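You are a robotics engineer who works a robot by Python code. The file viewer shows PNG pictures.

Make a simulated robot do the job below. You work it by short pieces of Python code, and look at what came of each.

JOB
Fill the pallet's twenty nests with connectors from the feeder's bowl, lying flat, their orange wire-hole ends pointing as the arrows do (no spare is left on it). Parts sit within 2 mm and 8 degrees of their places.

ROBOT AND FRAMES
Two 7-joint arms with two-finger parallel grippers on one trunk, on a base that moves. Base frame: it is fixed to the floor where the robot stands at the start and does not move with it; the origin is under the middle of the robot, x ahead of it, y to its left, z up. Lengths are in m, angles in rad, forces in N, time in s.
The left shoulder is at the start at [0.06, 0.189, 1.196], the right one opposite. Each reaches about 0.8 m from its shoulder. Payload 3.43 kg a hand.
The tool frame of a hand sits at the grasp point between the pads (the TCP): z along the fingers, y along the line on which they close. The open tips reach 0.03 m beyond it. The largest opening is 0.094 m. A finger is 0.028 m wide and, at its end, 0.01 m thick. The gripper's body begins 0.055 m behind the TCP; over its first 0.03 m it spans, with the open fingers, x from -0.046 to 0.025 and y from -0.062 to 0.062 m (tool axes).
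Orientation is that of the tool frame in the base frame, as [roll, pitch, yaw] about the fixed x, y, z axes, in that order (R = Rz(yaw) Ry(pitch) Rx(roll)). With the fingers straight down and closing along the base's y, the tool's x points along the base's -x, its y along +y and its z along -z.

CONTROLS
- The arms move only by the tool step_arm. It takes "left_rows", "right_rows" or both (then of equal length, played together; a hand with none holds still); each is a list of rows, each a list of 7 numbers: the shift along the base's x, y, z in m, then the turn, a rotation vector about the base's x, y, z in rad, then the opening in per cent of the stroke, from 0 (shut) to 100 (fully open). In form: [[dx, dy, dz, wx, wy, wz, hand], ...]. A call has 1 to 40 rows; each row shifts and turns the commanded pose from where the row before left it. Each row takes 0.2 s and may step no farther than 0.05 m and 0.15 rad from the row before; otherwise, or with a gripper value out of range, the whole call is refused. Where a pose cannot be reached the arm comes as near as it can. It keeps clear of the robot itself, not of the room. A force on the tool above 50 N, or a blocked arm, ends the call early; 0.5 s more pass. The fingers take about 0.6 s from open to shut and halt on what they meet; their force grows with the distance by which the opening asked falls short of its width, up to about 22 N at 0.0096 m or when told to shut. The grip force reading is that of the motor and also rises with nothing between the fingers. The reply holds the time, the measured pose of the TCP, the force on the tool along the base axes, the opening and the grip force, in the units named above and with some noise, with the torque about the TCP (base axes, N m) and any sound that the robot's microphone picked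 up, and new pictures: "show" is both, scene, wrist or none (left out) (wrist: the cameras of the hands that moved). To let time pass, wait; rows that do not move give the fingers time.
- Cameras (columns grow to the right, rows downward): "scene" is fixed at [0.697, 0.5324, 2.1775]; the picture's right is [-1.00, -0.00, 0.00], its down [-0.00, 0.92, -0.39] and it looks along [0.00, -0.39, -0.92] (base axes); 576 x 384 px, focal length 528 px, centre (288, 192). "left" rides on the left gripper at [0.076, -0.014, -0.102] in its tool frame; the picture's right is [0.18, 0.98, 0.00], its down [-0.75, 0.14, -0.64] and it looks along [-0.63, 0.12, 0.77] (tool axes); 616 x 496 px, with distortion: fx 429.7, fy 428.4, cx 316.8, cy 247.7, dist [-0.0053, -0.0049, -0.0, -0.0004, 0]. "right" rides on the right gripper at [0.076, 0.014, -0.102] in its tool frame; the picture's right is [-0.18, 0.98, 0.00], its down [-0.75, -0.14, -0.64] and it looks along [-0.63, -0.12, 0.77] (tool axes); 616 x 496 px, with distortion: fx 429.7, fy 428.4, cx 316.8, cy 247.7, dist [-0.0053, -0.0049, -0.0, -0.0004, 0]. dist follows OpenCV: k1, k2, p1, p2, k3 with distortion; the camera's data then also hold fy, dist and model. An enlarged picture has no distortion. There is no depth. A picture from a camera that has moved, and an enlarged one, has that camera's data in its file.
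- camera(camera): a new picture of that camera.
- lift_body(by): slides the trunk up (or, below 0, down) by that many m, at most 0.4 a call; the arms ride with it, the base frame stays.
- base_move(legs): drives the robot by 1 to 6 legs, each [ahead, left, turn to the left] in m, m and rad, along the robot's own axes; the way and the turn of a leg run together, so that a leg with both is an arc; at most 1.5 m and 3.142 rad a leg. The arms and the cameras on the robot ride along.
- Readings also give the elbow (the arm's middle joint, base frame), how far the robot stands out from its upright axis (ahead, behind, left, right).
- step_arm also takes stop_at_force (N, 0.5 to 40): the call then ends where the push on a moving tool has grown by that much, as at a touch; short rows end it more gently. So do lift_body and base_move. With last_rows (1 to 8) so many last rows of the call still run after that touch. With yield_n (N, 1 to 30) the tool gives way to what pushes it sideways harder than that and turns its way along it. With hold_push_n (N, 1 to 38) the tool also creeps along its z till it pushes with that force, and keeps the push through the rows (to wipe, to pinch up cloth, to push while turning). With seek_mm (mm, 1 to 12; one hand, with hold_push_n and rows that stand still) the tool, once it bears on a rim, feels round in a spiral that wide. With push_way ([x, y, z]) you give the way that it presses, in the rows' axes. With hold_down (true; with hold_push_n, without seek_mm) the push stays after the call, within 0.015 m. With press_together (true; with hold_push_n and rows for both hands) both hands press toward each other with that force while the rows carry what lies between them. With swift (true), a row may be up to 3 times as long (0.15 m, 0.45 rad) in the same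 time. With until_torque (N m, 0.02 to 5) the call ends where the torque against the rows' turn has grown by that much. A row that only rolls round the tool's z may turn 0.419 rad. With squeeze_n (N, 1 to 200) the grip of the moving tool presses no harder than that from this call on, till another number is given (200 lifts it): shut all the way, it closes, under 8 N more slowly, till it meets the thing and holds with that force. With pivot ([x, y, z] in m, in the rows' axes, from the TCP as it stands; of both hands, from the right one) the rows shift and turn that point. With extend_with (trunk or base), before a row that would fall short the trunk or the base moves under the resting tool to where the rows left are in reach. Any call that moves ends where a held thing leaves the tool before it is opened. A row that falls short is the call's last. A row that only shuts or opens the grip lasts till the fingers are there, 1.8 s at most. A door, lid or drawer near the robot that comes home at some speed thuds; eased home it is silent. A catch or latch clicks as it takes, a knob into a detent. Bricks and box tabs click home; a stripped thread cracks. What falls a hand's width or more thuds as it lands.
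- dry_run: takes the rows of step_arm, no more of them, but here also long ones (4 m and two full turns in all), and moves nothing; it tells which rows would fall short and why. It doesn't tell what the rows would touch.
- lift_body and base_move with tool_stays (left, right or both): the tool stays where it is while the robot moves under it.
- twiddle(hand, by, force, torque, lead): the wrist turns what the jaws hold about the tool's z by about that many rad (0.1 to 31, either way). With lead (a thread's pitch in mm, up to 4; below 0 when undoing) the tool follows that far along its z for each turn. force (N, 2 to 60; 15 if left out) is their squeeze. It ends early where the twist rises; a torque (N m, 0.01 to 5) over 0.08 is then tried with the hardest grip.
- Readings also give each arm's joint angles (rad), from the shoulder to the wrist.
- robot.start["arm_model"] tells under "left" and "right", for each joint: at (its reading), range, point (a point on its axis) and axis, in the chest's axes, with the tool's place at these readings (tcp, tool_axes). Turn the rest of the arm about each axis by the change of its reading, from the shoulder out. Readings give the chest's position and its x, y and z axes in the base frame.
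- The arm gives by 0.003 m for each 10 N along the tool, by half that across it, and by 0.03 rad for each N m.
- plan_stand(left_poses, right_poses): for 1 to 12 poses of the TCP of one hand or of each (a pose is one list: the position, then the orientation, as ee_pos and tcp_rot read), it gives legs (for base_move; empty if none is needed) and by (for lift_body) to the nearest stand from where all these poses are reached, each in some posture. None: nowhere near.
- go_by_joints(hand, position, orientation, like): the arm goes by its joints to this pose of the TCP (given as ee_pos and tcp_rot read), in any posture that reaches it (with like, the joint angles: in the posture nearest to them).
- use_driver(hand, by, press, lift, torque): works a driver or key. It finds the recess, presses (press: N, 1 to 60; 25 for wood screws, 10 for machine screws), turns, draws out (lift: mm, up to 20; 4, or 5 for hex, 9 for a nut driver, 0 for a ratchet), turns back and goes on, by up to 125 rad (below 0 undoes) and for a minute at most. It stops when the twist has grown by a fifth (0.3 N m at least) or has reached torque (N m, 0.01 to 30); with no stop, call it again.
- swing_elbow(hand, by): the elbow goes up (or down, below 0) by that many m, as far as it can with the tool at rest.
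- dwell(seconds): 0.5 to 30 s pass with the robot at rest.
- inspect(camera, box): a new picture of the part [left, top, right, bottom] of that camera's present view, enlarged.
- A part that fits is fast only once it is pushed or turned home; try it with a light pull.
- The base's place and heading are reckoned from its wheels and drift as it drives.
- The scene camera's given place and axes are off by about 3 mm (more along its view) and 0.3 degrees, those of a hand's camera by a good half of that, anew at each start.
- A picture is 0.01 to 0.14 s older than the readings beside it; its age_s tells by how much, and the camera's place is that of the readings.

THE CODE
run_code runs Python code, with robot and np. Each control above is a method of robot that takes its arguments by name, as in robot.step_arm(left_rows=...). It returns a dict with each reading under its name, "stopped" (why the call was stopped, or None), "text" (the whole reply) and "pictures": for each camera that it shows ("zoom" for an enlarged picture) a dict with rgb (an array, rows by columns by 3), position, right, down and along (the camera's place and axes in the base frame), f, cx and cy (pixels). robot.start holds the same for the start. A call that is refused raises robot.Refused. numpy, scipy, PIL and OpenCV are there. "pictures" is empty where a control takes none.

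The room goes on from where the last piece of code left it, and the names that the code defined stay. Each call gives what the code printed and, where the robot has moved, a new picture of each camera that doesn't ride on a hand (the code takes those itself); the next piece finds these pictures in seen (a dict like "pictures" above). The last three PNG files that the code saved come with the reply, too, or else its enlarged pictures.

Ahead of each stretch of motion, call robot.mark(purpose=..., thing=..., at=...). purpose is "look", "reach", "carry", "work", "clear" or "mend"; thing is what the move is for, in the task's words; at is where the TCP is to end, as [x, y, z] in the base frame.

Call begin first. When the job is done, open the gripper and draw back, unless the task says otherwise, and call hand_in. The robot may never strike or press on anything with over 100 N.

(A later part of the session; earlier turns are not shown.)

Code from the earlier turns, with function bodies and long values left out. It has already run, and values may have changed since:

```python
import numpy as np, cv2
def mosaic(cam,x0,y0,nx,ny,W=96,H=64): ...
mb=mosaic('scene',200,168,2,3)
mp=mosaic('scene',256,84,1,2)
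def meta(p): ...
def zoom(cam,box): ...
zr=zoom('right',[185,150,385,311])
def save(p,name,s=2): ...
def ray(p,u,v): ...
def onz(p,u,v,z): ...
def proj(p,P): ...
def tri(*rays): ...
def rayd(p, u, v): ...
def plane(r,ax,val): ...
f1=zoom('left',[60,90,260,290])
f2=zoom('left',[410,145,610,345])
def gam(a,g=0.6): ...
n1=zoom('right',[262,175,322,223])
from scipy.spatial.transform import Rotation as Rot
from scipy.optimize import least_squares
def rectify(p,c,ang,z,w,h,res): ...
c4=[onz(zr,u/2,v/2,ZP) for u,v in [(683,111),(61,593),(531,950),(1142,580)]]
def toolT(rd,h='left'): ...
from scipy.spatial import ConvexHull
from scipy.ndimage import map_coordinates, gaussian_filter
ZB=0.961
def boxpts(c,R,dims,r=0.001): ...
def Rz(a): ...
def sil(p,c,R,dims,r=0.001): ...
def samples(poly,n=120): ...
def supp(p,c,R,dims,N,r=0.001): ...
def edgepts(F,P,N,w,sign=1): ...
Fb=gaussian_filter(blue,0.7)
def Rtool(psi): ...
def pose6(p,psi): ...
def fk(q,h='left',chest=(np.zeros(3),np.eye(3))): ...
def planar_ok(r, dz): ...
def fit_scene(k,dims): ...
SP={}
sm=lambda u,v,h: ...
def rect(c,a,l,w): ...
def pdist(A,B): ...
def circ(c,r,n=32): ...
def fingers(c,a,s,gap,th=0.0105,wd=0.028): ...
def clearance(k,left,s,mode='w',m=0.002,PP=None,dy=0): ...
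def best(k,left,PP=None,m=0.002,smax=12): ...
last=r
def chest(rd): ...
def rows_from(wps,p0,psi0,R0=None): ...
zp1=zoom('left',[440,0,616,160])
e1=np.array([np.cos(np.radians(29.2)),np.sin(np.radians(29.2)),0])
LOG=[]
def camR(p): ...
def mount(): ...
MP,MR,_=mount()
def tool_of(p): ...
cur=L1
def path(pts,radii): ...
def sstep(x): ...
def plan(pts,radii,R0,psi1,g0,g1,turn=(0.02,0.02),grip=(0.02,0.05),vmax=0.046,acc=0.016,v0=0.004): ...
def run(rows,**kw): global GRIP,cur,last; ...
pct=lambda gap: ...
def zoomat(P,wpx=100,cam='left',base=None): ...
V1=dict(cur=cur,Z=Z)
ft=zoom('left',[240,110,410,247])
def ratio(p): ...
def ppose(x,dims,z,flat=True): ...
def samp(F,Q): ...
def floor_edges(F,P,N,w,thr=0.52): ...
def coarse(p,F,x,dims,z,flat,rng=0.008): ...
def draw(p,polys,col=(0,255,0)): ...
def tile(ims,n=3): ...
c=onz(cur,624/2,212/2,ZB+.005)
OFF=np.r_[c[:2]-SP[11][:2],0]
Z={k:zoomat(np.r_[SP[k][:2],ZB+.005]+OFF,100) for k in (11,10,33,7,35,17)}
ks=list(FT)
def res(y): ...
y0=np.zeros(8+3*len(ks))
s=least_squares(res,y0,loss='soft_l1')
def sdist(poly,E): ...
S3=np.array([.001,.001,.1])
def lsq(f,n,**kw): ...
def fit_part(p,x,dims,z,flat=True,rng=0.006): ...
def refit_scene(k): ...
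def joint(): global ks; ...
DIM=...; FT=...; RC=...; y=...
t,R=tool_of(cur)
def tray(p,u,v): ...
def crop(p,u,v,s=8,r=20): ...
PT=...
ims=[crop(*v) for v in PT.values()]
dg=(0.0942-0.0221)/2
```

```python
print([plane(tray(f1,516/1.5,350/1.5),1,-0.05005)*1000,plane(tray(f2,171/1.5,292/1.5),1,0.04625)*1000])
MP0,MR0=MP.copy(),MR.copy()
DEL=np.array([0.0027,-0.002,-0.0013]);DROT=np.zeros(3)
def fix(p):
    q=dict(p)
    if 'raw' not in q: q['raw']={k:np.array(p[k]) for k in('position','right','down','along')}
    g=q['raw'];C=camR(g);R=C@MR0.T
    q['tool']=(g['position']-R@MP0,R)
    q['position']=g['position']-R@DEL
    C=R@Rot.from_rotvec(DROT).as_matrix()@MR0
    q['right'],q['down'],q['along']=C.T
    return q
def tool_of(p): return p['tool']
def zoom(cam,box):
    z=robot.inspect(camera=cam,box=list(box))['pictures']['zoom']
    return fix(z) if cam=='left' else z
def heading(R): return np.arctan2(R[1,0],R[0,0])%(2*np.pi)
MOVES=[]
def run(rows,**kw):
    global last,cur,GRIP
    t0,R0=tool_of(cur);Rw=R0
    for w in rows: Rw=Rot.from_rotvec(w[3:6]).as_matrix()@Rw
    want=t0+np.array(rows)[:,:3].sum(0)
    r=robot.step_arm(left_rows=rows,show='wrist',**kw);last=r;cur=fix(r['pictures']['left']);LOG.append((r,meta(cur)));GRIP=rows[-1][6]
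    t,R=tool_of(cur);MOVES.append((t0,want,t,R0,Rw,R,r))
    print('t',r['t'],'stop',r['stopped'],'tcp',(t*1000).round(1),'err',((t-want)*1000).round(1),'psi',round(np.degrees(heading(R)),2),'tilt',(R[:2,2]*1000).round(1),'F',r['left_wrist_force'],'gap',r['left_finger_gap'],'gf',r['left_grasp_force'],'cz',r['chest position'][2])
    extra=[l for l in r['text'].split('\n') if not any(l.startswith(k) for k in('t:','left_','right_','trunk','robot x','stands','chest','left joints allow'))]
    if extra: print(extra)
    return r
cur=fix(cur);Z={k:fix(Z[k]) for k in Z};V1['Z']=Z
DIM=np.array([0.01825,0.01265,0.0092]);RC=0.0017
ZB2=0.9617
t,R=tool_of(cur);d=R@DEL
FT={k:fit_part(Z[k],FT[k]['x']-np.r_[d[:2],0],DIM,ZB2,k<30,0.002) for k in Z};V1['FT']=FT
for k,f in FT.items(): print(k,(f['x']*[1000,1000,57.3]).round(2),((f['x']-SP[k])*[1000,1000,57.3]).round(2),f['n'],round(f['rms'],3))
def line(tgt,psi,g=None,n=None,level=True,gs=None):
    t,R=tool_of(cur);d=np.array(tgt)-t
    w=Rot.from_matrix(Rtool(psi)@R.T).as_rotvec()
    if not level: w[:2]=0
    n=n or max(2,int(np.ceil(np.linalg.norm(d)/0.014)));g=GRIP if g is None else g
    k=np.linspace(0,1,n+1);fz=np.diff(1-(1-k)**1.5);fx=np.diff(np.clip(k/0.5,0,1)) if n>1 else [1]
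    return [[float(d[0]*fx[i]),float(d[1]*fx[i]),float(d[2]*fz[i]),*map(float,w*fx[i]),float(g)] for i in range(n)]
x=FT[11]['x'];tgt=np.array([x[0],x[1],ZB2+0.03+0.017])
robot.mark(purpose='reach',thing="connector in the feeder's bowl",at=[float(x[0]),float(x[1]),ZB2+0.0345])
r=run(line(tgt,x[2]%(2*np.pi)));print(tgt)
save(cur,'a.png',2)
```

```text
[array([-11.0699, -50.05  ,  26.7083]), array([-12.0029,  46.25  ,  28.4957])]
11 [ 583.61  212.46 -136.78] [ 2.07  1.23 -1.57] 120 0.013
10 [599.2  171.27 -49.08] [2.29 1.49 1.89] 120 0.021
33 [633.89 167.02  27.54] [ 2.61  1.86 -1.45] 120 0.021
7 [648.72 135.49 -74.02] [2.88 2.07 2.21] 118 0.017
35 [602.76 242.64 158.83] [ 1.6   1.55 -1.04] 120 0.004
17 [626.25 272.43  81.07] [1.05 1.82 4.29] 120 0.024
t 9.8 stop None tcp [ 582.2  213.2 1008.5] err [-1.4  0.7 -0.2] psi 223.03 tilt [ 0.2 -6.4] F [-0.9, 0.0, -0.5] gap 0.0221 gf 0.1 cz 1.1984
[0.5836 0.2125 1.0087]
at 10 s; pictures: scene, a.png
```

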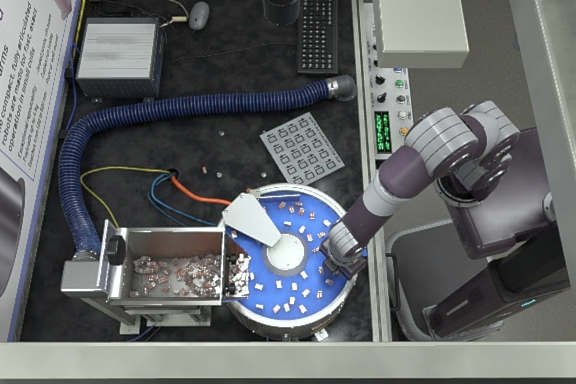

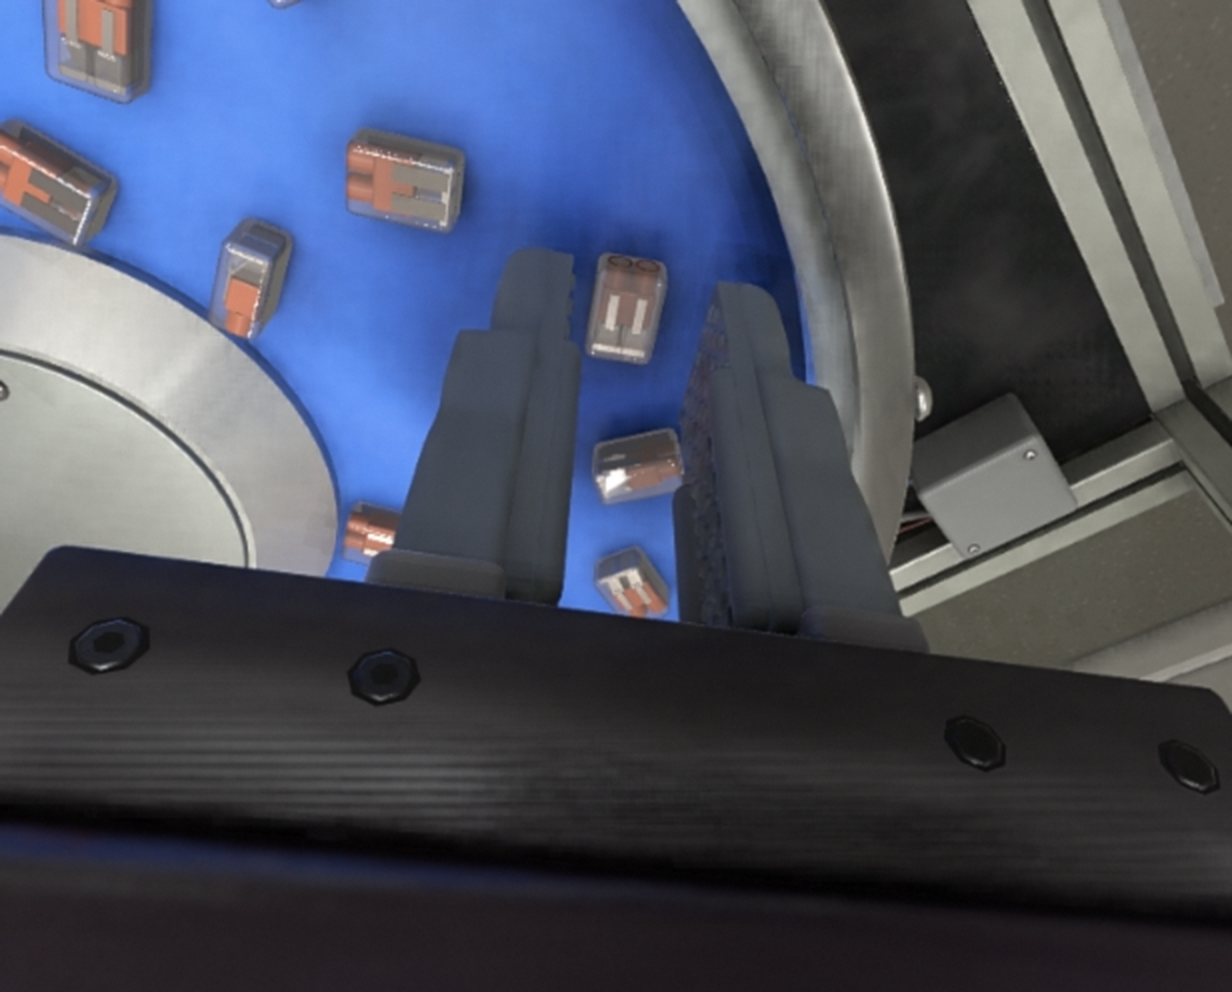

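```python
Z2={k:zoomat(np.r_[FT[k]['x'][:2],ZB2+.005],110) for k in (11,10,33,7,35,17)}
F2={k:fit_part(Z2[k],FT[k]['x'],DIM,ZB2,k<30,0.003) for k in Z2};V2=dict(cur=cur,FT=F2)
for z in (0.960,0.9617,0.963):
    print(z)
    for k in Z2:
        a=fit_part(Z[k],FT[k]['x'],DIM,z,k<30,0.002);b=fit_part(Z2[k],F2[k]['x'],DIM,z,k<30,0.002)
        print('  ',k,((b['x']-a['x'])*[1000,1000,57.3]).round(2),b['n'],round(b['rms'],3))
save(tile([draw(Z2[k],[sil(Z2[k],*ppose(F2[k]['x'],DIM,ZB2,k<30),RC)]) for k in Z2]),'a.png',1)
for rd,p in LOG:
    p=fix(p);t,R=tool_of(p);t1,R1=toolT(rd);t2,R2,_=fk(rd['left_joint angles'],'left',chest(rd))
    print(((t1-t)*1000).round(1),(Rot.from_matrix(R1@R.T).as_rotvec()*1000).round(1),'fk',((t2-t)*1000).round(1),(Rot.from_matrix(R2@R.T).as_rotvec()*1000).round(1),rd['left_joint angles'])
```

```text
0.96
   11 [ 0.35  0.78 -0.61] 120 0.105
   10 [ 0.23  0.82 -0.19] 120 0.091
   33 [ 0.28  0.73 -0.23] 115 0.04
   7 [ 0.23  0.75 -0.31] 79 0.022
   35 [ 0.4   0.74 -0.34] 98 0.072
   17 [0.36 0.81 0.15] 96 0.072
0.9617
   11 [ 0.18  0.66 -0.18] 120 0.033
   10 [ 0.08  0.74 -0.09] 120 0.009
   33 [ 0.03  0.7  -0.26] 114 0.019
   7 [0.03 0.66 0.06] 79 0.023
   35 [ 0.13  0.58 -0.23] 97 0.006
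   17 [ 0.15  0.58 -0.17] 95 0.025
0.963
   11 [ 0.1   0.57 -0.23] 120 0.042
   10 [-0.05  0.71 -0.29] 120 0.074
   33 [-0.14  0.67 -0.66] 112 0.074
   7 [-0.15  0.59  0.18] 78 0.032
   35 [-0.09  0.44 -0.28] 96 0.077
   17 [ 0.01  0.47 -0.47] 94 0.063
[ 0.8 -0.6 -0.1] [ 0.1 -0.3 -0.5] fk [ 0.5 -0.   1.8] [-0.5 -1.9  0. ] [0.002, 0.005, 0.197, 1.99, 0.0, 0.948, -0.002]
[0.4 0.9 0.1] [0.3 0.1 0.5] fk [-0.6  1.7  1. ] [ 0.6 -0.5 -0.7] [0.002, 0.005, 0.197, 1.99, 0.0, 0.949, -0.003]
[2.  0.8 0.7] [-1.   1.4 -3.2] fk [1.2 0.9 0.4] [-2.5 -1.5 -0.4] [1.88, 0.248, 0.347, 2.0, -0.005, 0.548, 0.215]
[ 2.9 -0.3  1.1] [-2.4  1.5 -1.4] fk [0.9 0.4 1.5] [-2.2 -0.1 -1.8] [1.881, 0.314, 0.403, 1.993, 0.016, 0.435, 0.155]
at 10 s; pictures: a.png
```

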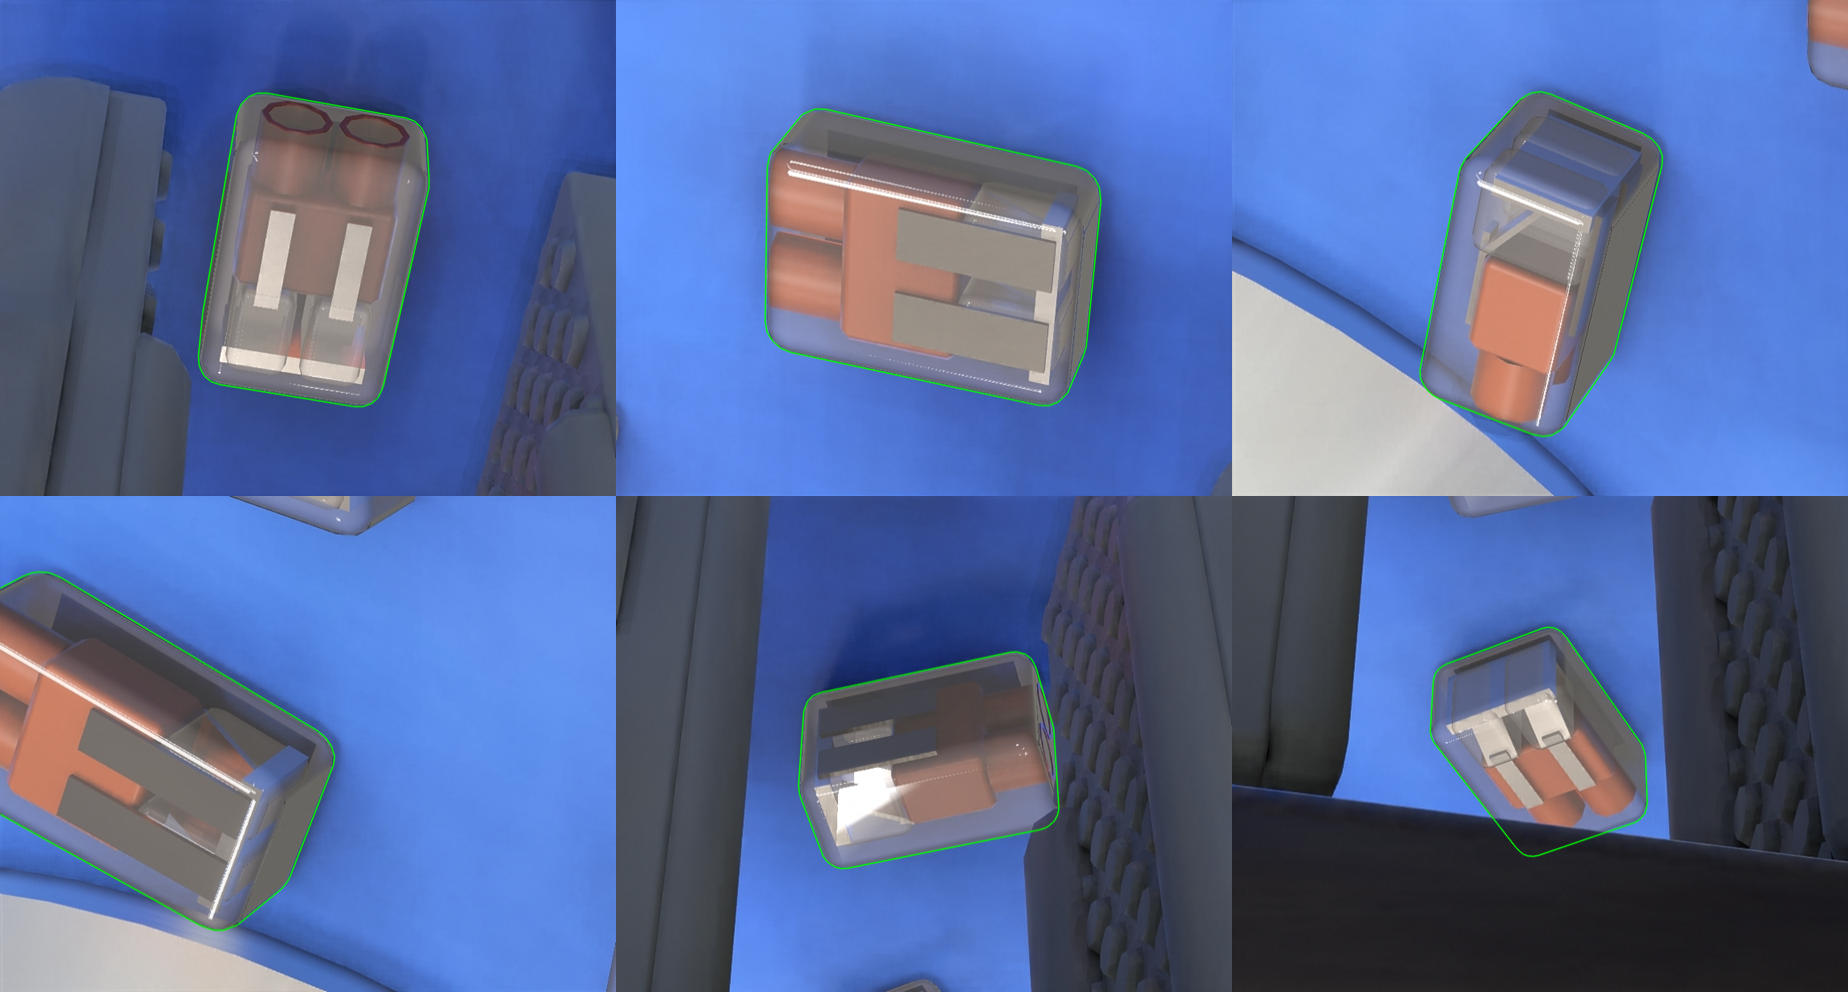

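```python
ZB2=0.9616
def tip_of(p):
    t,R=tool_of(p);return t+0.03*R[:,2]
def down_rows(dvec,dpsi,g,n=2):
    k=np.linspace(0,1,n+1);fz=np.diff(1-(1-k)**1.4);fx=np.diff(np.clip(k/0.5,0,1)) if n>1 else [1]
    return [[float(dvec[0]*fx[i]),float(dvec[1]*fx[i]),float(dvec[2]*fz[i]),0.,0.,float(dpsi*fx[i]),float(g)] for i in range(n)]
wrap=lambda a:(a+np.pi)%(2*np.pi)-np.pi
x=F2[11]['x'];tt=np.array([x[0],x[1],ZB2+0.0045]);d=tt-tip_of(cur);dpsi=wrap(x[2]-heading(tool_of(cur)[1]));print(d,dpsi)
rows=down_rows(d,dpsi,GRIP)+[[0,0,0,0,0,0,pct(0.0085)]]
r=run(rows,stop_at_force=6)
zg=zoom('left',[255,115,385,220]);save(gam(zg['rgb'],.8),'a.png',2)
print(tip_of(cur),tt)
```

```text
[ 0.0016  0.0001 -0.0124] 0.00038085820228417333
t 11.2 stop None tcp [584.2 213.3 996.2] err [ 0.4 -0.1  0.1] psi 222.91 tilt [-4.  2.] F [-0.6, 0.2, -0.8] gap 0.0117 gf 7.6 cz 1.1984
[0.5841 0.2133 0.9662] [0.5838 0.2131 0.9661]
at 11 s; pictures: scene, a.png
```

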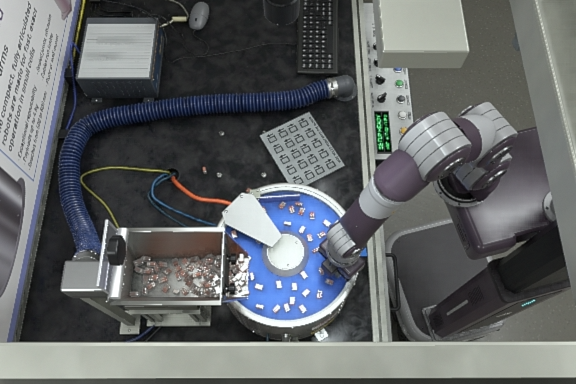

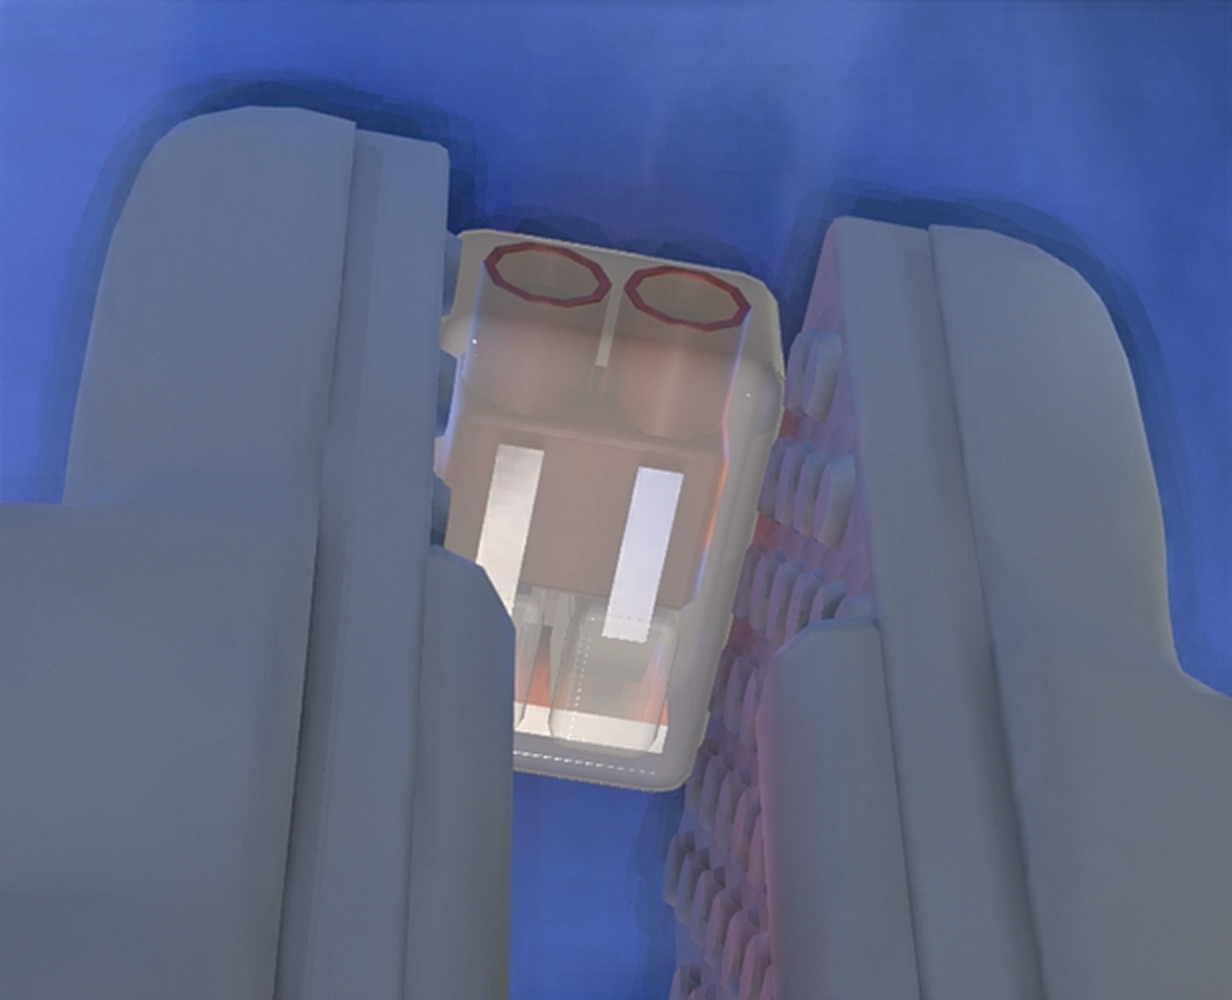

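```python
print(last['left_joint angles'])
fg=fit_part(zg,np.r_[tip_of(cur)[:2],heading(tool_of(cur)[1])],DIM,ZB2,True,0.002)
t,R=tool_of(zg);c,Rp,_=ppose(fg['x'],DIM,ZB2);print('in hand',R.T@(c-t)*1000,np.degrees(wrap(fg['x'][2]-heading(R))),fg['n'],fg['rms'])
save(draw(zg,[sil(zg,c,Rp,DIM,RC)]),'b.png',1.5)
HOLD=(R.T@(c-t),R.T@Rp)
PM=dict(u1=17.,u2=55.,pv=40.,av=-16.4,atip=12.1,ahead=1.1,atail=10.9,ahw=5.05,asw=1.5,ol=11.8,ow=9.07,il=9.4,iw=6.7)
def nests(pm=None):
    pm=pm or PM
    return {(i,j):np.array([u,(2-j)*pm['pv']]) for i,u in enumerate((-pm['u2'],-pm['u1'],pm['u1'],pm['u2'])) for j in range(5)}
def pal_model(pm,camuv,filled=()):
    # sample points (mm), outward (dark to light) normals, tags
    P=[];N=[];T=[]
    def seg(a,b,n,k,tag):
        for s in (np.arange(k)+.5)/k*.7+.15: P.append(np.array(a)+(np.array(b)-np.array(a))*s);N.append(n);T.append(tag)
    for key,c in nests(pm).items():
        d=-1 if key[0]<2 else 1;a=c+[0,pm['av']];D=np.array([d,1])
        for sg in (1,-1):
            p1=a+D*[pm['atip'],0];p2=a+D*[pm['ahead'],sg*pm['ahw']];e=p2-p1;n=np.array([e[1],-e[0]]);n*=np.sign(n[1])*sg/np.linalg.norm(n)
            seg(p1,p2,n,4,key+(0,))
            seg(a+D*[pm['ahead'],sg*pm['asw']],a+D*[-pm['atail'],sg*pm['asw']],np.array([0,sg]),4,key+(0,))
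            seg(p2,a+D*[pm['ahead'],sg*pm['asw']],np.array([-d,0]),2,key+(0,))
        seg(a+D*[-pm['atail'],pm['asw']],a+D*[-pm['atail'],-pm['asw']],np.array([-d,0]),2,key+(0,))
        v=camuv-c
        for sg in (1,-1):
            if sg*v[0]>pm['ol']+3: seg(c+[sg*pm['ol'],-pm['ow']],c+[sg*pm['ol'],pm['ow']],np.array([sg,0]),5,key+(1,))
            if sg*v[1]>pm['ow']+3: seg(c+[-pm['ol'],sg*pm['ow']],c+[pm['ol'],sg*pm['ow']],np.array([0,sg]),5,key+(1,))
            if key in filled: continue
            if sg*v[0]<pm['il']-3: seg(c+[sg*pm['il'],-4],c+[sg*pm['il'],4],np.array([-sg,0]),4,key+(2,))
            if sg*v[1]<pm['iw']-3: seg(c+[-6,sg*pm['iw']],c+[6,sg*pm['iw']],np.array([0,-sg]),4,key+(2,))
    return np.array(P),np.array(N,float),np.array(T)
def pal2w(x,uv,h=0):
    uv=np.asarray(uv,float)/1000;q=np.concatenate([uv,np.zeros(uv.shape[:-1]+(1,))+h],-1)
    R=Rz(x[3])
    if len(x)>4: R=Rot.from_rotvec([x[4],x[5],0]).as_matrix()@R
    return x[:3]+q@R.T
def w2pal(x,P):
    R=Rz(x[3])
    if len(x)>4: R=Rot.from_rotvec([x[4],x[5],0]).as_matrix()@R
    return (np.asarray(P)-x[:3])@R*1000
def gray(p):
    if 'g' not in p: p['g']=gaussian_filter(p['rgb'].astype(float).mean(2),0.8)
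    return p['g']
def pal_edges(p,x,pm,wmm,filled=(),mask=None):
    camuv=w2pal(x,p['position'])[:2];P,N,T=pal_model(pm,camuv,filled)
    t=np.linspace(-wmm-.5,wmm+.5,int(8*(wmm+.5)/0.25)+1)
    Q=proj(p,pal2w(x,P[:,None]+t[None,:,None]*N[:,None]));v=samp(gray(p),Q)
    ok=np.isfinite(v).all(1);v=np.nan_to_num(v);k5=int(round(.5/(t[1]-t[0])))
    g=gaussian_filter(np.gradient(v,axis=1),(0,1.5));k=g[:,k5:-k5].argmax(1)+k5;i=np.arange(len(P))
    hi=v[i,k+k5];lo=v[i,k-k5];lev=np.percentile(gray(p),85)
    ok&=(hi>1.6*lo)&(hi>0.55*lev)&(k>k5)&(k<len(t)-k5-1)
    if mask is not None: ok&=~mask(p,Q[i,k])
    return dict(p=p,E=Q[i,k][ok],idx=np.where(ok)[0],camuv=camuv,filled=tuple(filled),P=P[ok],N=N[ok],T=T[ok])
def backproj(p,E,x):
    d=p['along']+p['right']*((E[:,:1]-p['cx'])/p['f'])+p['down']*((E[:,1:]-p['cy'])/p.get('fy',p['f']))
    o=w2pal(x,p['position']);dd=w2pal(x,p['position']+d)-o
    return (o+dd*(-o[2]/dd[:,2:]))[:,:2]
def pal_res(e,x): return ((backproj(e['p'],e['E'],x)-e['P'])*e['N']).sum(1)
SX=np.array([.001,.001,.001,.01,.01,.01])
def pal_coarse(p,x,filled=(),rng=6):
    P,N,T=pal_model(PM,w2pal(x,p['position'])[:2],filled);G=gray(p);G=G/np.percentile(G,85)
    inside=np.isfinite(samp(G,proj(p,pal2w(x,P))));P=P[inside];N=N[inside]
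    g=np.arange(-rng,rng+.1,.5);D=np.stack(np.meshgrid(g,g),-1).reshape(-1,1,2)
    sc=np.nan_to_num(samp(G,proj(p,pal2w(x,P+D+.6*N)))-samp(G,proj(p,pal2w(x,P+D-.6*N)))).mean(1)
    x=x.copy();x[:3]=pal2w(x,D[sc.argmax(),0]);return x
def fit_pal(ps,x,free=(0,1,2,3),filled=(),rng=6,ws=(1.5,0.8,0.4),mask=None):
    if isinstance(ps,dict): ps=[ps]
    x=np.array(x,float);free=list(free)
    if rng: x=pal_coarse(ps[0],x,filled,rng)
    for w in ws:
        es=[pal_edges(p,x,PM,w,filled,mask) for p in ps]
        def X(y):
            z=x.copy();z[free]+=y*SX[free];return z
        s=lsq(lambda y:np.concatenate([pal_res(e,X(y)) for e in es]),len(free),loss='cauchy',f_scale=w/4);x=X(s.x-1)
    return x,es,(len(s.fun),round(float(np.sqrt(np.median(s.fun**2))),3))
def draw_pal(es,x):
    out=[]
    for e in es:
        a=e['p']['rgb'].copy()
        for q in proj(e['p'],pal2w(x,e['P'])): cv2.circle(a,tuple(((q-.5)*16).astype(int)),20,(255,0,0),-1,cv2.LINE_AA,4)
        out.append(a)
    return out
x0=np.r_[(c4[0]+c4[2])/2+e1*0.0075,np.radians(29.3),0,0]
zp1=fix(zp1);RES={}
for nm,p,dx in (('zr',zr,[0,0]),('mp',mp,[-.006,.006]),('zp1',zp1,[-.003,.005])):
    x=x0.copy();x[:2]+=dx;x,es,q=fit_pal(p,x,free=(0,1,3));x,es,q=fit_pal(p,x,rng=0);RES[nm]=(x,es);print(nm,x,np.degrees(x[3]),q)
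save(tile([draw_pal(RES[k][1],RES[k][0])[0] for k in RES]),'a.png',1)
```

```text
[1.873, 0.346, 0.421, 1.979, -0.003, 0.398, 0.182]
in hand [-0.2287 -0.0114 30.0082] -0.7214025820717375 39 0.05923060529110173
zr [ 0.6661 -0.2045  0.7728  0.5092  0.      0.    ] 29.17613513712277 (800, 0.065)
mp [ 0.6584 -0.1966  0.7783  0.5085  0.      0.    ] 29.13492129429881 (793, 0.064)
zp1 [ 0.6663 -0.1981  0.7704  0.5186  0.      0.    ] 29.712816235644915 (619, 0.116)
at 11 s; pictures: b.png, a.png
```

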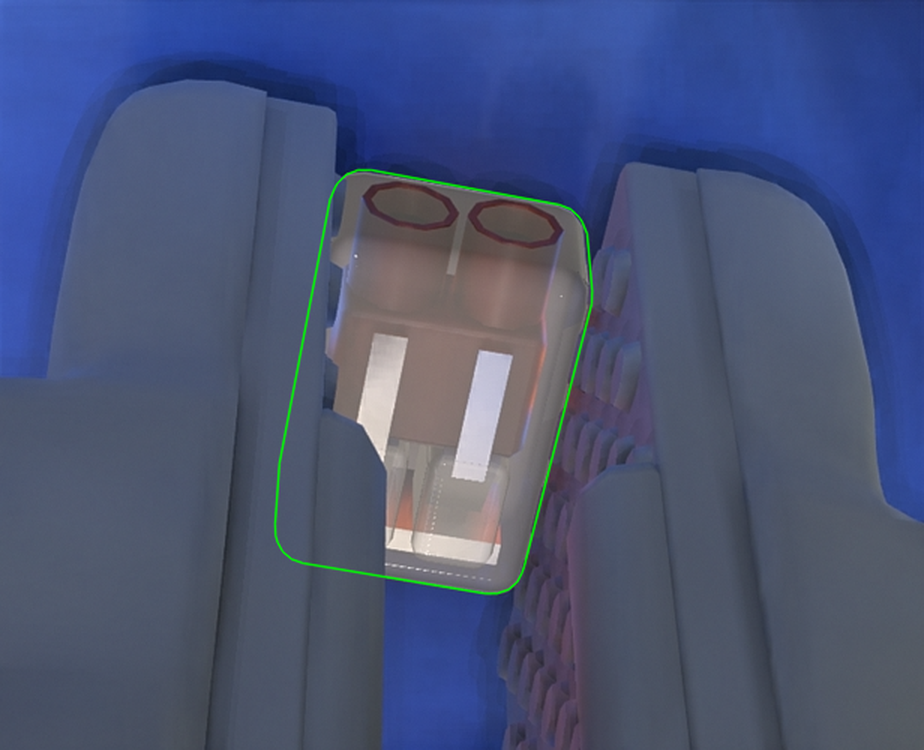

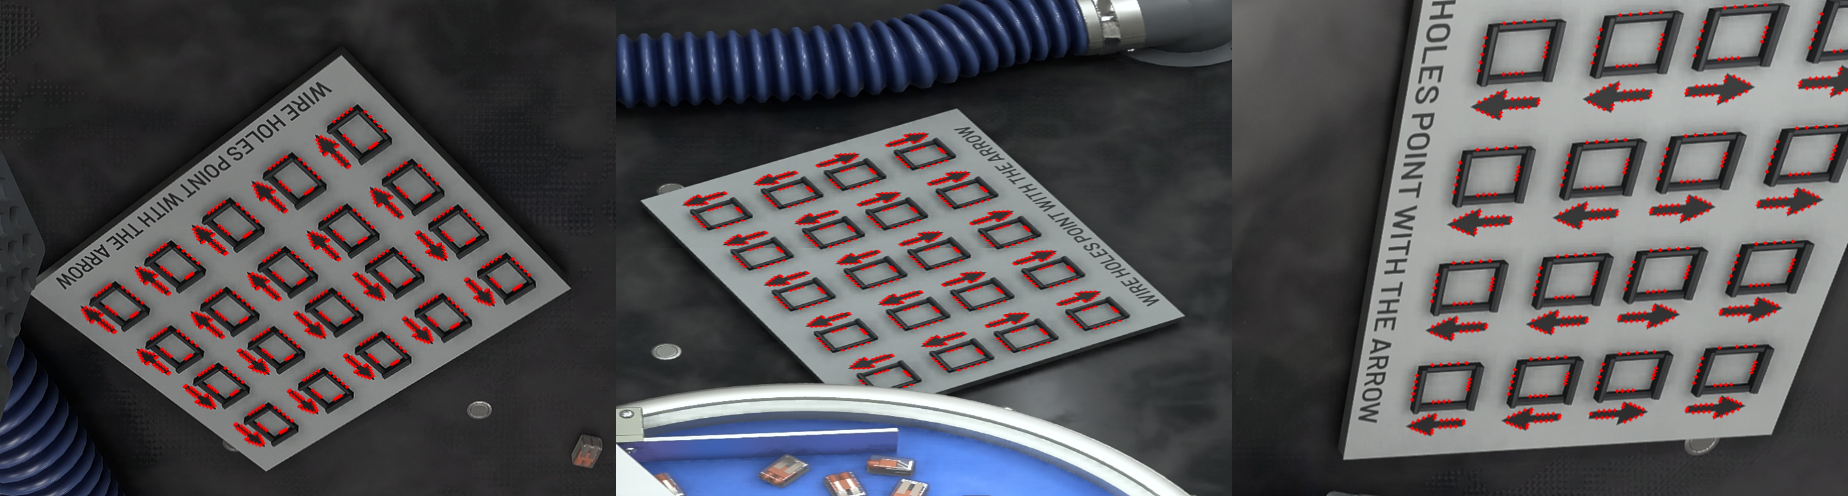

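```python
PAL=np.array([0.6655,-0.1980,0.772,np.radians(29.7),0,0])
BC=np.array([0.7045,0.1735])
GP=np.array([[x,y,0.035] for x in(-.02,.02) for y in(-.022,.022)]+[[x,y,-0.01] for x in(-.017,.017) for y in(-.032,.032)]+[[x,y,-0.055] for x in(-.046,.025) for y in(-.062,0,.062)]+[[x,y,-0.08] for x in(.06,.105) for y in(-.04,.01)])
def check(poses,start=0):
    m=1
    for i,(p,R) in enumerate(poses):
        Q=p+GP@R.T;r=np.linalg.norm(Q[:,:2]-BC,axis=1)
        c=np.maximum(np.abs(r-0.170)-0.010,Q[:,2]-0.992);c=np.where(r>0.18,np.maximum(r-0.18,Q[:,2]-0.992),c)
        if i>=start: m=min(m,c.min())
    return round(m*1000,1)
def carry_plan(tgt,psi,zs=1.052):
    t0,R0=tool_of(cur)
    a=np.array([t0[0],t0[1],zs+0.012]);b=np.array([tgt[0],tgt[1],zs-0.02])
    L=np.linalg.norm((b-a)[:2])
    # leave the bowl's circle before the way down begins
    ss=np.linspace(0,1,100);rr=np.linalg.norm(a[:2]+ss[:,None]*(b-a)[:2]-BC,axis=1);free=L*(1-ss[np.argmax(rr>0.185)])
    return plan([t0,a,b,tgt],[(0.045,0.06),(free,b[2]-tgt[2]-0.005)],R0,psi,GRIP,GRIP,turn=(0.045,0.03),grip=None)
key=(1,4);n=pal2w(PAL,nests()[key]);tgt=n+[0,0,0.03+0.045]
rows,poses=carry_plan(tgt,PAL[3]+np.pi);print(len(rows),check(poses,1));print(np.array([p for p,_ in poses]))
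robot.mark(purpose='carry',thing='connector to its nest in the pallet',at=(n+[0,0,0.0355]).tolist())
r=run(rows);print(last['left_joint angles'])
save(cur,'a.png',2)
```

```text
17 7.7
[[ 0.5842  0.2133  1.0078]
 [ 0.5847  0.2111  1.0345]
 [ 0.5912  0.1808  1.0589]
 [ 0.6008  0.1369  1.059 ]
 [ 0.6103  0.093   1.0561]
 [ 0.6198  0.049   1.0533]
 [ 0.6294  0.0051  1.0504]
 [ 0.6389 -0.0388  1.0465]
 [ 0.6484 -0.0823  1.0399]
 [ 0.6577 -0.1252  1.0295]
 [ 0.6666 -0.1666  1.0143]
 [ 0.675  -0.2052  0.9927]
 [ 0.6822 -0.2381  0.9629]
 [ 0.6873 -0.2617  0.9251]
 [ 0.6898 -0.2732  0.8854]
 [ 0.6903 -0.2757  0.8586]
 [ 0.6904 -0.2759  0.847 ]]
t 15.7 stop None tcp [ 691.5 -277.1  848.9] err [ 1.1 -1.2  1.9] psi 209.94 tilt [ 7.  -9.7] F [0.6, -0.1, 0.2] gap 0.0118 gf 8.2 cz 1.1986
[0.614, 1.138, 0.265, 1.131, 0.005, 0.593, 1.204]
at 16 s; pictures: scene, a.png
```

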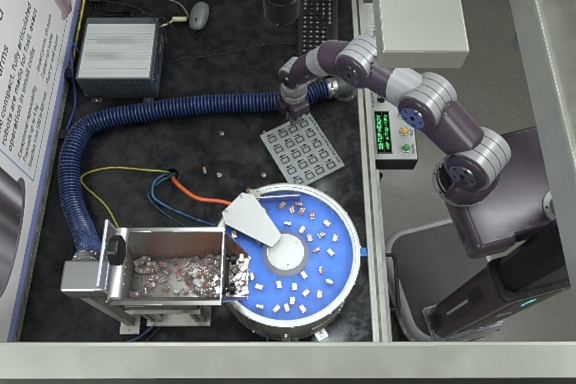

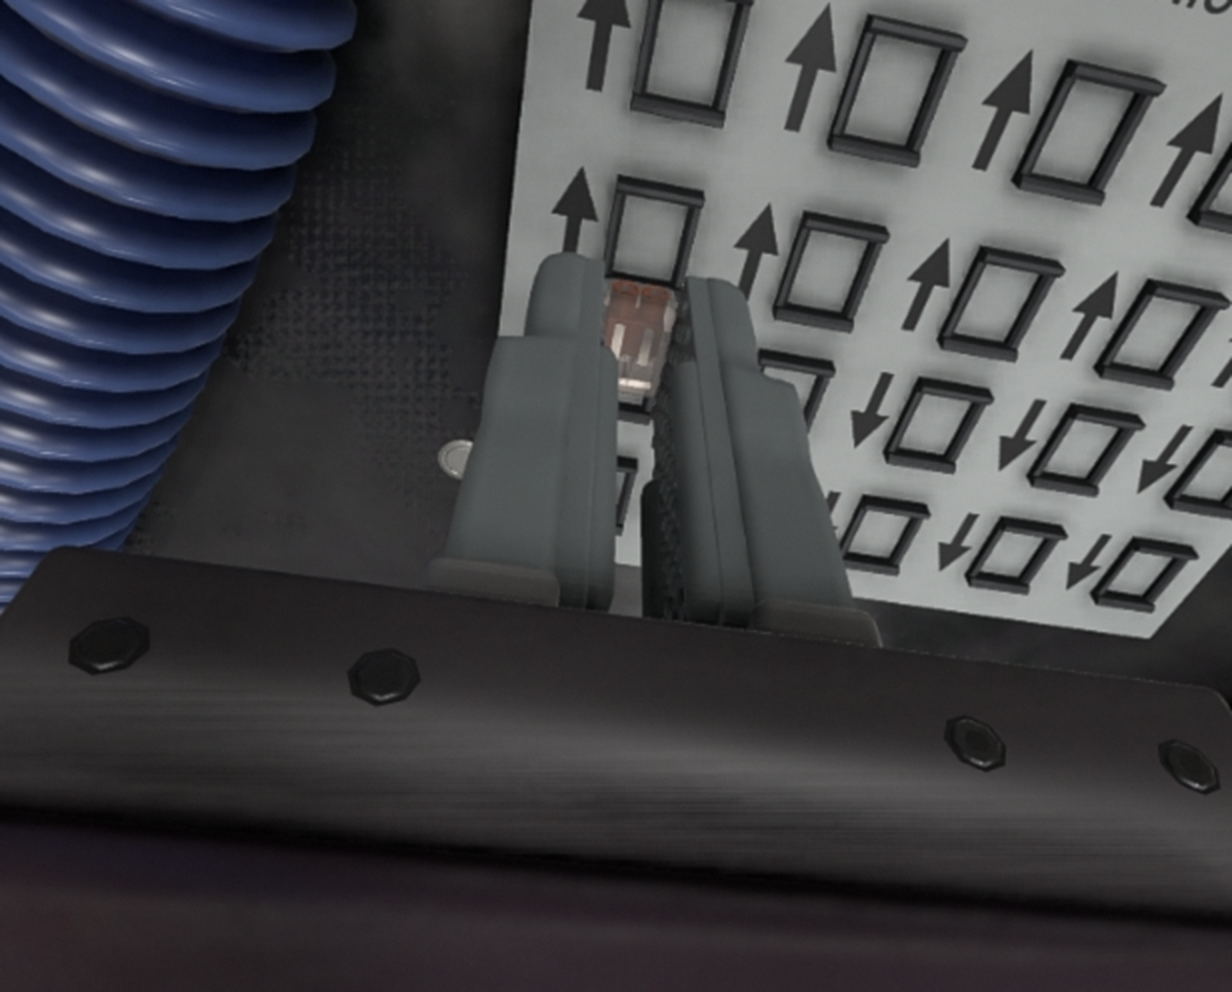

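```python
def hand_mask(p,Q):
    t,R=tool_of(p);g=p.get('gap',last['left_finger_gap'])/2;m=np.zeros(len(Q),bool)
    def hull(pts):
        uv=proj(p,t+np.array(pts)@R.T);return sdist(uv[ConvexHull(uv).vertices],Q)<0
    m|=hull([[x,y,z] for x in(-.016,.016) for y in(-g-.013,g+.013) for z in(0.0,0.0315)])
    m|=hull([[x,y,z] for x in(-.018,.018) for y,z in((-g-.018,.009),(g+.018,.009),(-g-.024,-.04),(g+.024,-.04))])
    m|=hull([[x,y,z] for x in(-.03,.027) for y in(-.07,.07) for z in(-.053,-.075)])
    if HOLD is not None:
        m|=hull(boxpts(HOLD[0],HOLD[1],DIM+0.002))
    return m
def pal_views():
    vs=[zoom('left',[190,0,440,201]),zoom('left',[366,0,616,201]),zoom('left',[366,130,616,331]),zoom('left',[0,0,250,201]),zoom('left',[0,110,250,311])]
    for v in vs: v['gap']=last['left_finger_gap']
    return vs
vs=pal_views()[:3]
x,es,q=fit_pal(vs,PAL,free=(0,1,3),mask=hand_mask);x,es,q=fit_pal(vs,x,rng=0,mask=hand_mask);print(x,np.degrees(x[3]),q)
x6,es,q=fit_pal(vs,x,free=range(6),rng=0,mask=hand_mask);print(x6,np.degrees(x6[3]),q)
PV=[(vs,x6,es,())]
names=[k for k in PM if k!='pv']
def fit_model(sets):
    def res(y):
        pm=dict(PM);out=[]
        for i,k in enumerate(names): pm[k]=PM[k]+y[i]
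        for s,(x,es) in enumerate(sets):
            xx=x+y[len(names)+6*s:len(names)+6*s+6]*SX
            for e in es:
                P,N,T=pal_model(pm,e['camuv'],e['filled'])
                out.append(((backproj(e['p'],e['E'],xx)-P[e['idx']])*N[e['idx']]).sum(1))
        return np.concatenate(out)
    s=lsq(res,len(names)+6*len(sets),loss='cauchy',f_scale=.1);y=s.x-1
    return {**PM,**{k:round(float(PM[k]+y[i]),3) for i,k in enumerate(names)}},[x+y[len(names)+6*i:len(names)+6*i+6]*SX for i,(x,_) in enumerate(sets)],np.sqrt(np.median(s.fun**2))
print(fit_model([(x6,es)]))
zh=zoom('left',[255,85,385,215]);zh2=zoom('left',[255,115,385,220])
t,R=tool_of(zh2)
save(tile(draw_pal(es,x6)),'a.png',1);save(draw(zh2,[sil(zh2,t+R@HOLD[0],R@HOLD[1],DIM,RC)]),'b.png',1.5)
```

```text
[ 0.6656 -0.196   0.7718  0.5201  0.      0.    ] 29.801096740301816 (574, 0.072)
[ 0.6656 -0.1963  0.7722  0.5203 -0.0035  0.0022] 29.80945915517434 (575, 0.065)
({'u1': 16.991, 'u2': 54.982, 'pv': 40.0, 'av': -15.956, 'atip': 12.184, 'ahead': 0.943, 'atail': 11.042, 'ahw': 5.136, 'asw': 1.568, 'ol': 11.807, 'ow': 8.526, 'il': 9.478, 'iw': 7.283}, [array([ 0.6658, -0.1967,  0.7723,  0.5195, -0.0036,  0.0006])], np.float64(0.023921623952187332))
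at 16 s; pictures: a.png, b.png
```

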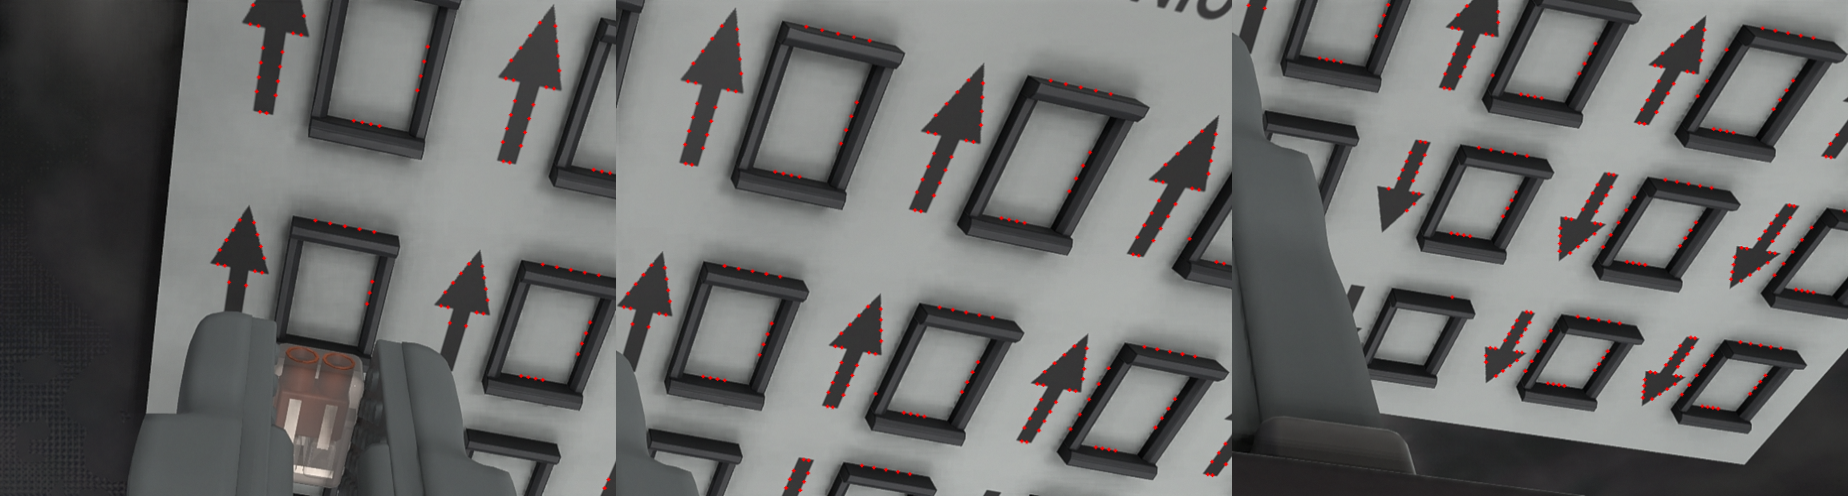

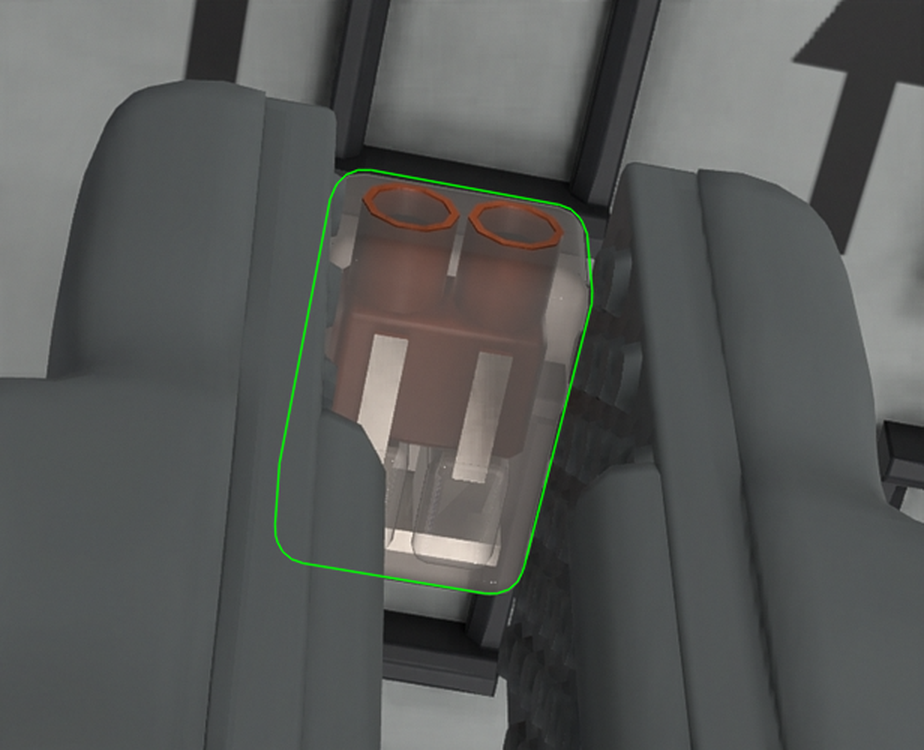

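```python
sets=[(x6,es)]
for nm,ps in (('zr',[zr,n1]),('zp1',[zp1])):
    xx,ee,q=fit_pal(ps,RES[nm][0],free=range(6),rng=0);sets.append((xx,ee))
pm,xs,q=fit_model(sets);print(pm,xs,q)
PM=pm
x,es,q=fit_pal(vs,xs[0],free=range(6),rng=0,mask=hand_mask);print(x,q);PALv=x
t,R=tool_of(cur);print('part centre in pallet',w2pal(x,t+R@HOLD[0]),'nest',nests()[key])
# nest wall profile: overlay of trial heights on a close view
zn=zoom('left',[395,95,495,175]);ims=[]
c=nests()[(1,3)]
a=gam(cv2.resize(zn['rgb'],None,fx=2,fy=2,interpolation=cv2.INTER_CUBIC));save(a,'a.png',1);print(meta(zn)['f'])
```

```text
{'u1': 16.98, 'u2': 54.97, 'pv': 40.0, 'av': -16.537, 'atip': 12.135, 'ahead': 0.947, 'atail': 11.035, 'ahw': 5.127, 'asw': 1.563, 'ol': 11.784, 'ow': 9.096, 'il': 9.494, 'iw': 6.696} [array([ 0.6655, -0.1963,  0.7723,  0.5194, -0.0036,  0.0002]), array([ 0.6659, -0.2045,  0.773 ,  0.5101,  0.0019, -0.001 ]), array([ 0.6657, -0.198 ,  0.7713,  0.5191,  0.0018,  0.0034])] 0.041096495608670125
[ 0.6655 -0.1963  0.7723  0.5194 -0.0037  0.0001] (575, 0.007)
part centre in pallet [-17.3446 -83.5959  46.299 ] nest [-16.98 -80.  ]
2636.5
at 16 s; pictures: a.png
```

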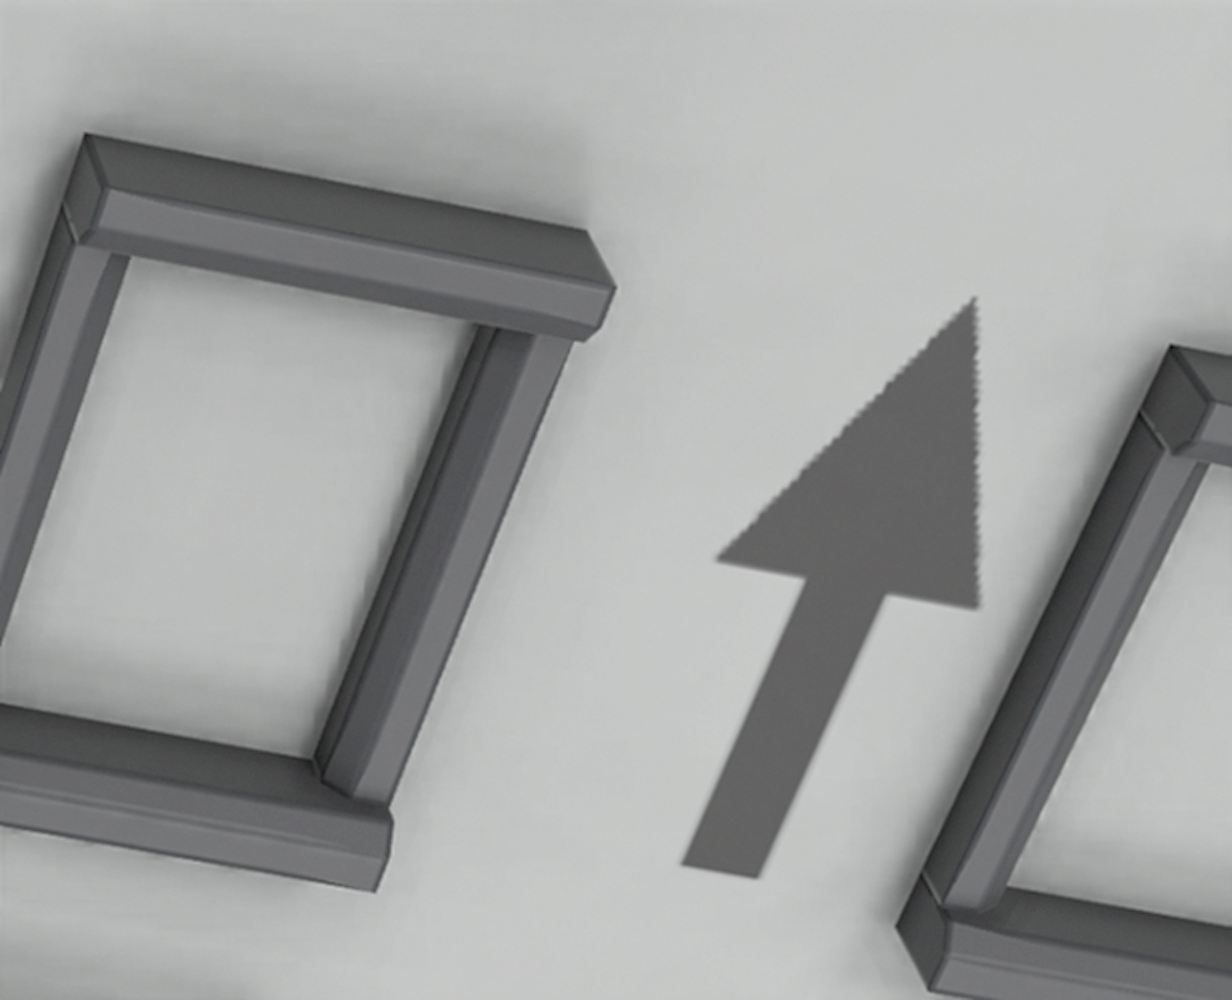

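```python
def hgt(p,bot,top,x):
    b=backproj(p,np.array([bot])/2,x)[0];hs=np.linspace(0,.008,161)
    d=np.linalg.norm(proj(p,np.array([pal2w(x,b,h) for h in hs]))-np.array(top)/2,axis=1);return b,hs[d.argmin()]*1000,d.min()
print(hgt(zn,(586,231),(616,287),x),hgt(zn,(86,133),(106,187),x),hgt(zn,(1171,345),(1210,400),x),hgt(zn,(897,926),(933,991),x),hgt(zn,(1140,413),(1166,451),x))
def place_delta(x,key,hpart):
    # shift that brings the held part's centre over the nest, its bottom hpart above the pallet
    t,R=tool_of(cur);c=t+R@HOLD[0];Rp=R@HOLD[1]
    want=pal2w(x,nests()[key],hpart+0.0046)
    a=heading(Rp);d=wrap((x[3]+(np.pi if key[0]<2 else 0))-a)
    c2=t+Rz(d)@(c-t)
    return want-c2,d
HOLD=(HOLD[0],Rz(0)@np.round(HOLD[1]))   # the pads square the part
d,dp=place_delta(x,key,0.010);print(d,dp,HOLD)
r=run(down_rows(d,dp,GRIP,3));print(last['left_joint angles'])
vs=pal_views()[:3]
x,es,q=fit_pal(vs,PALv,free=range(6),rng=0,mask=hand_mask);print(x,q)
t,R=tool_of(cur);print('part centre in pallet',w2pal(x,t+R@HOLD[0]),'nest',nests()[key],place_delta(x,key,0.001))
zh=zoom('left',[255,100,385,220]);save(gam(zh['rgb'],.8),'a.png',1.5)
```

```text
(array([-28.7265, -30.8483]), np.float64(4.75), np.float64(0.17002259212991178)) (array([-28.7465, -49.0265]), np.float64(4.7), np.float64(0.1764707364769275)) (array([-28.7254,  -9.0621]), np.float64(4.55), np.float64(0.1805773564814693)) (array([-5.0439, -9.0488]), np.float64(4.8999999999999995), np.float64(1.0703362047543756)) (array([-26.1446,  -9.0234]), np.float64(3.1000000000000005), np.float64(0.17693345597385549))
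[-0.0015  0.0032 -0.0317] -0.003136207245742817 (array([-0.0002, -0.    ,  0.03  ]), array([[ 1.,  0.,  0.],
       [ 0., -1.,  0.],
       [ 0.,  0., -1.]]))
t 16.7 stop None tcp [ 689.1 -272.2  816.7] err [-1.   1.7 -0.5] psi 209.93 tilt [ 5.4 -8.2] F [-0.5, -0.1, -0.4] gap 0.0118 gf 8.4 cz 1.1986
[0.616, 1.218, 0.271, 1.08, 0.007, 0.56, 1.201]
[ 0.665  -0.1945  0.772   0.5192 -0.0029  0.0012] (378, 0.007)
part centre in pallet [-17.4859 -79.7678  14.4219] nest [-16.98 -80.  ] (array([ 0.0005,  0.    , -0.0088]), np.float64(-0.003180073069964706))
at 17 s; pictures: scene, a.png
```

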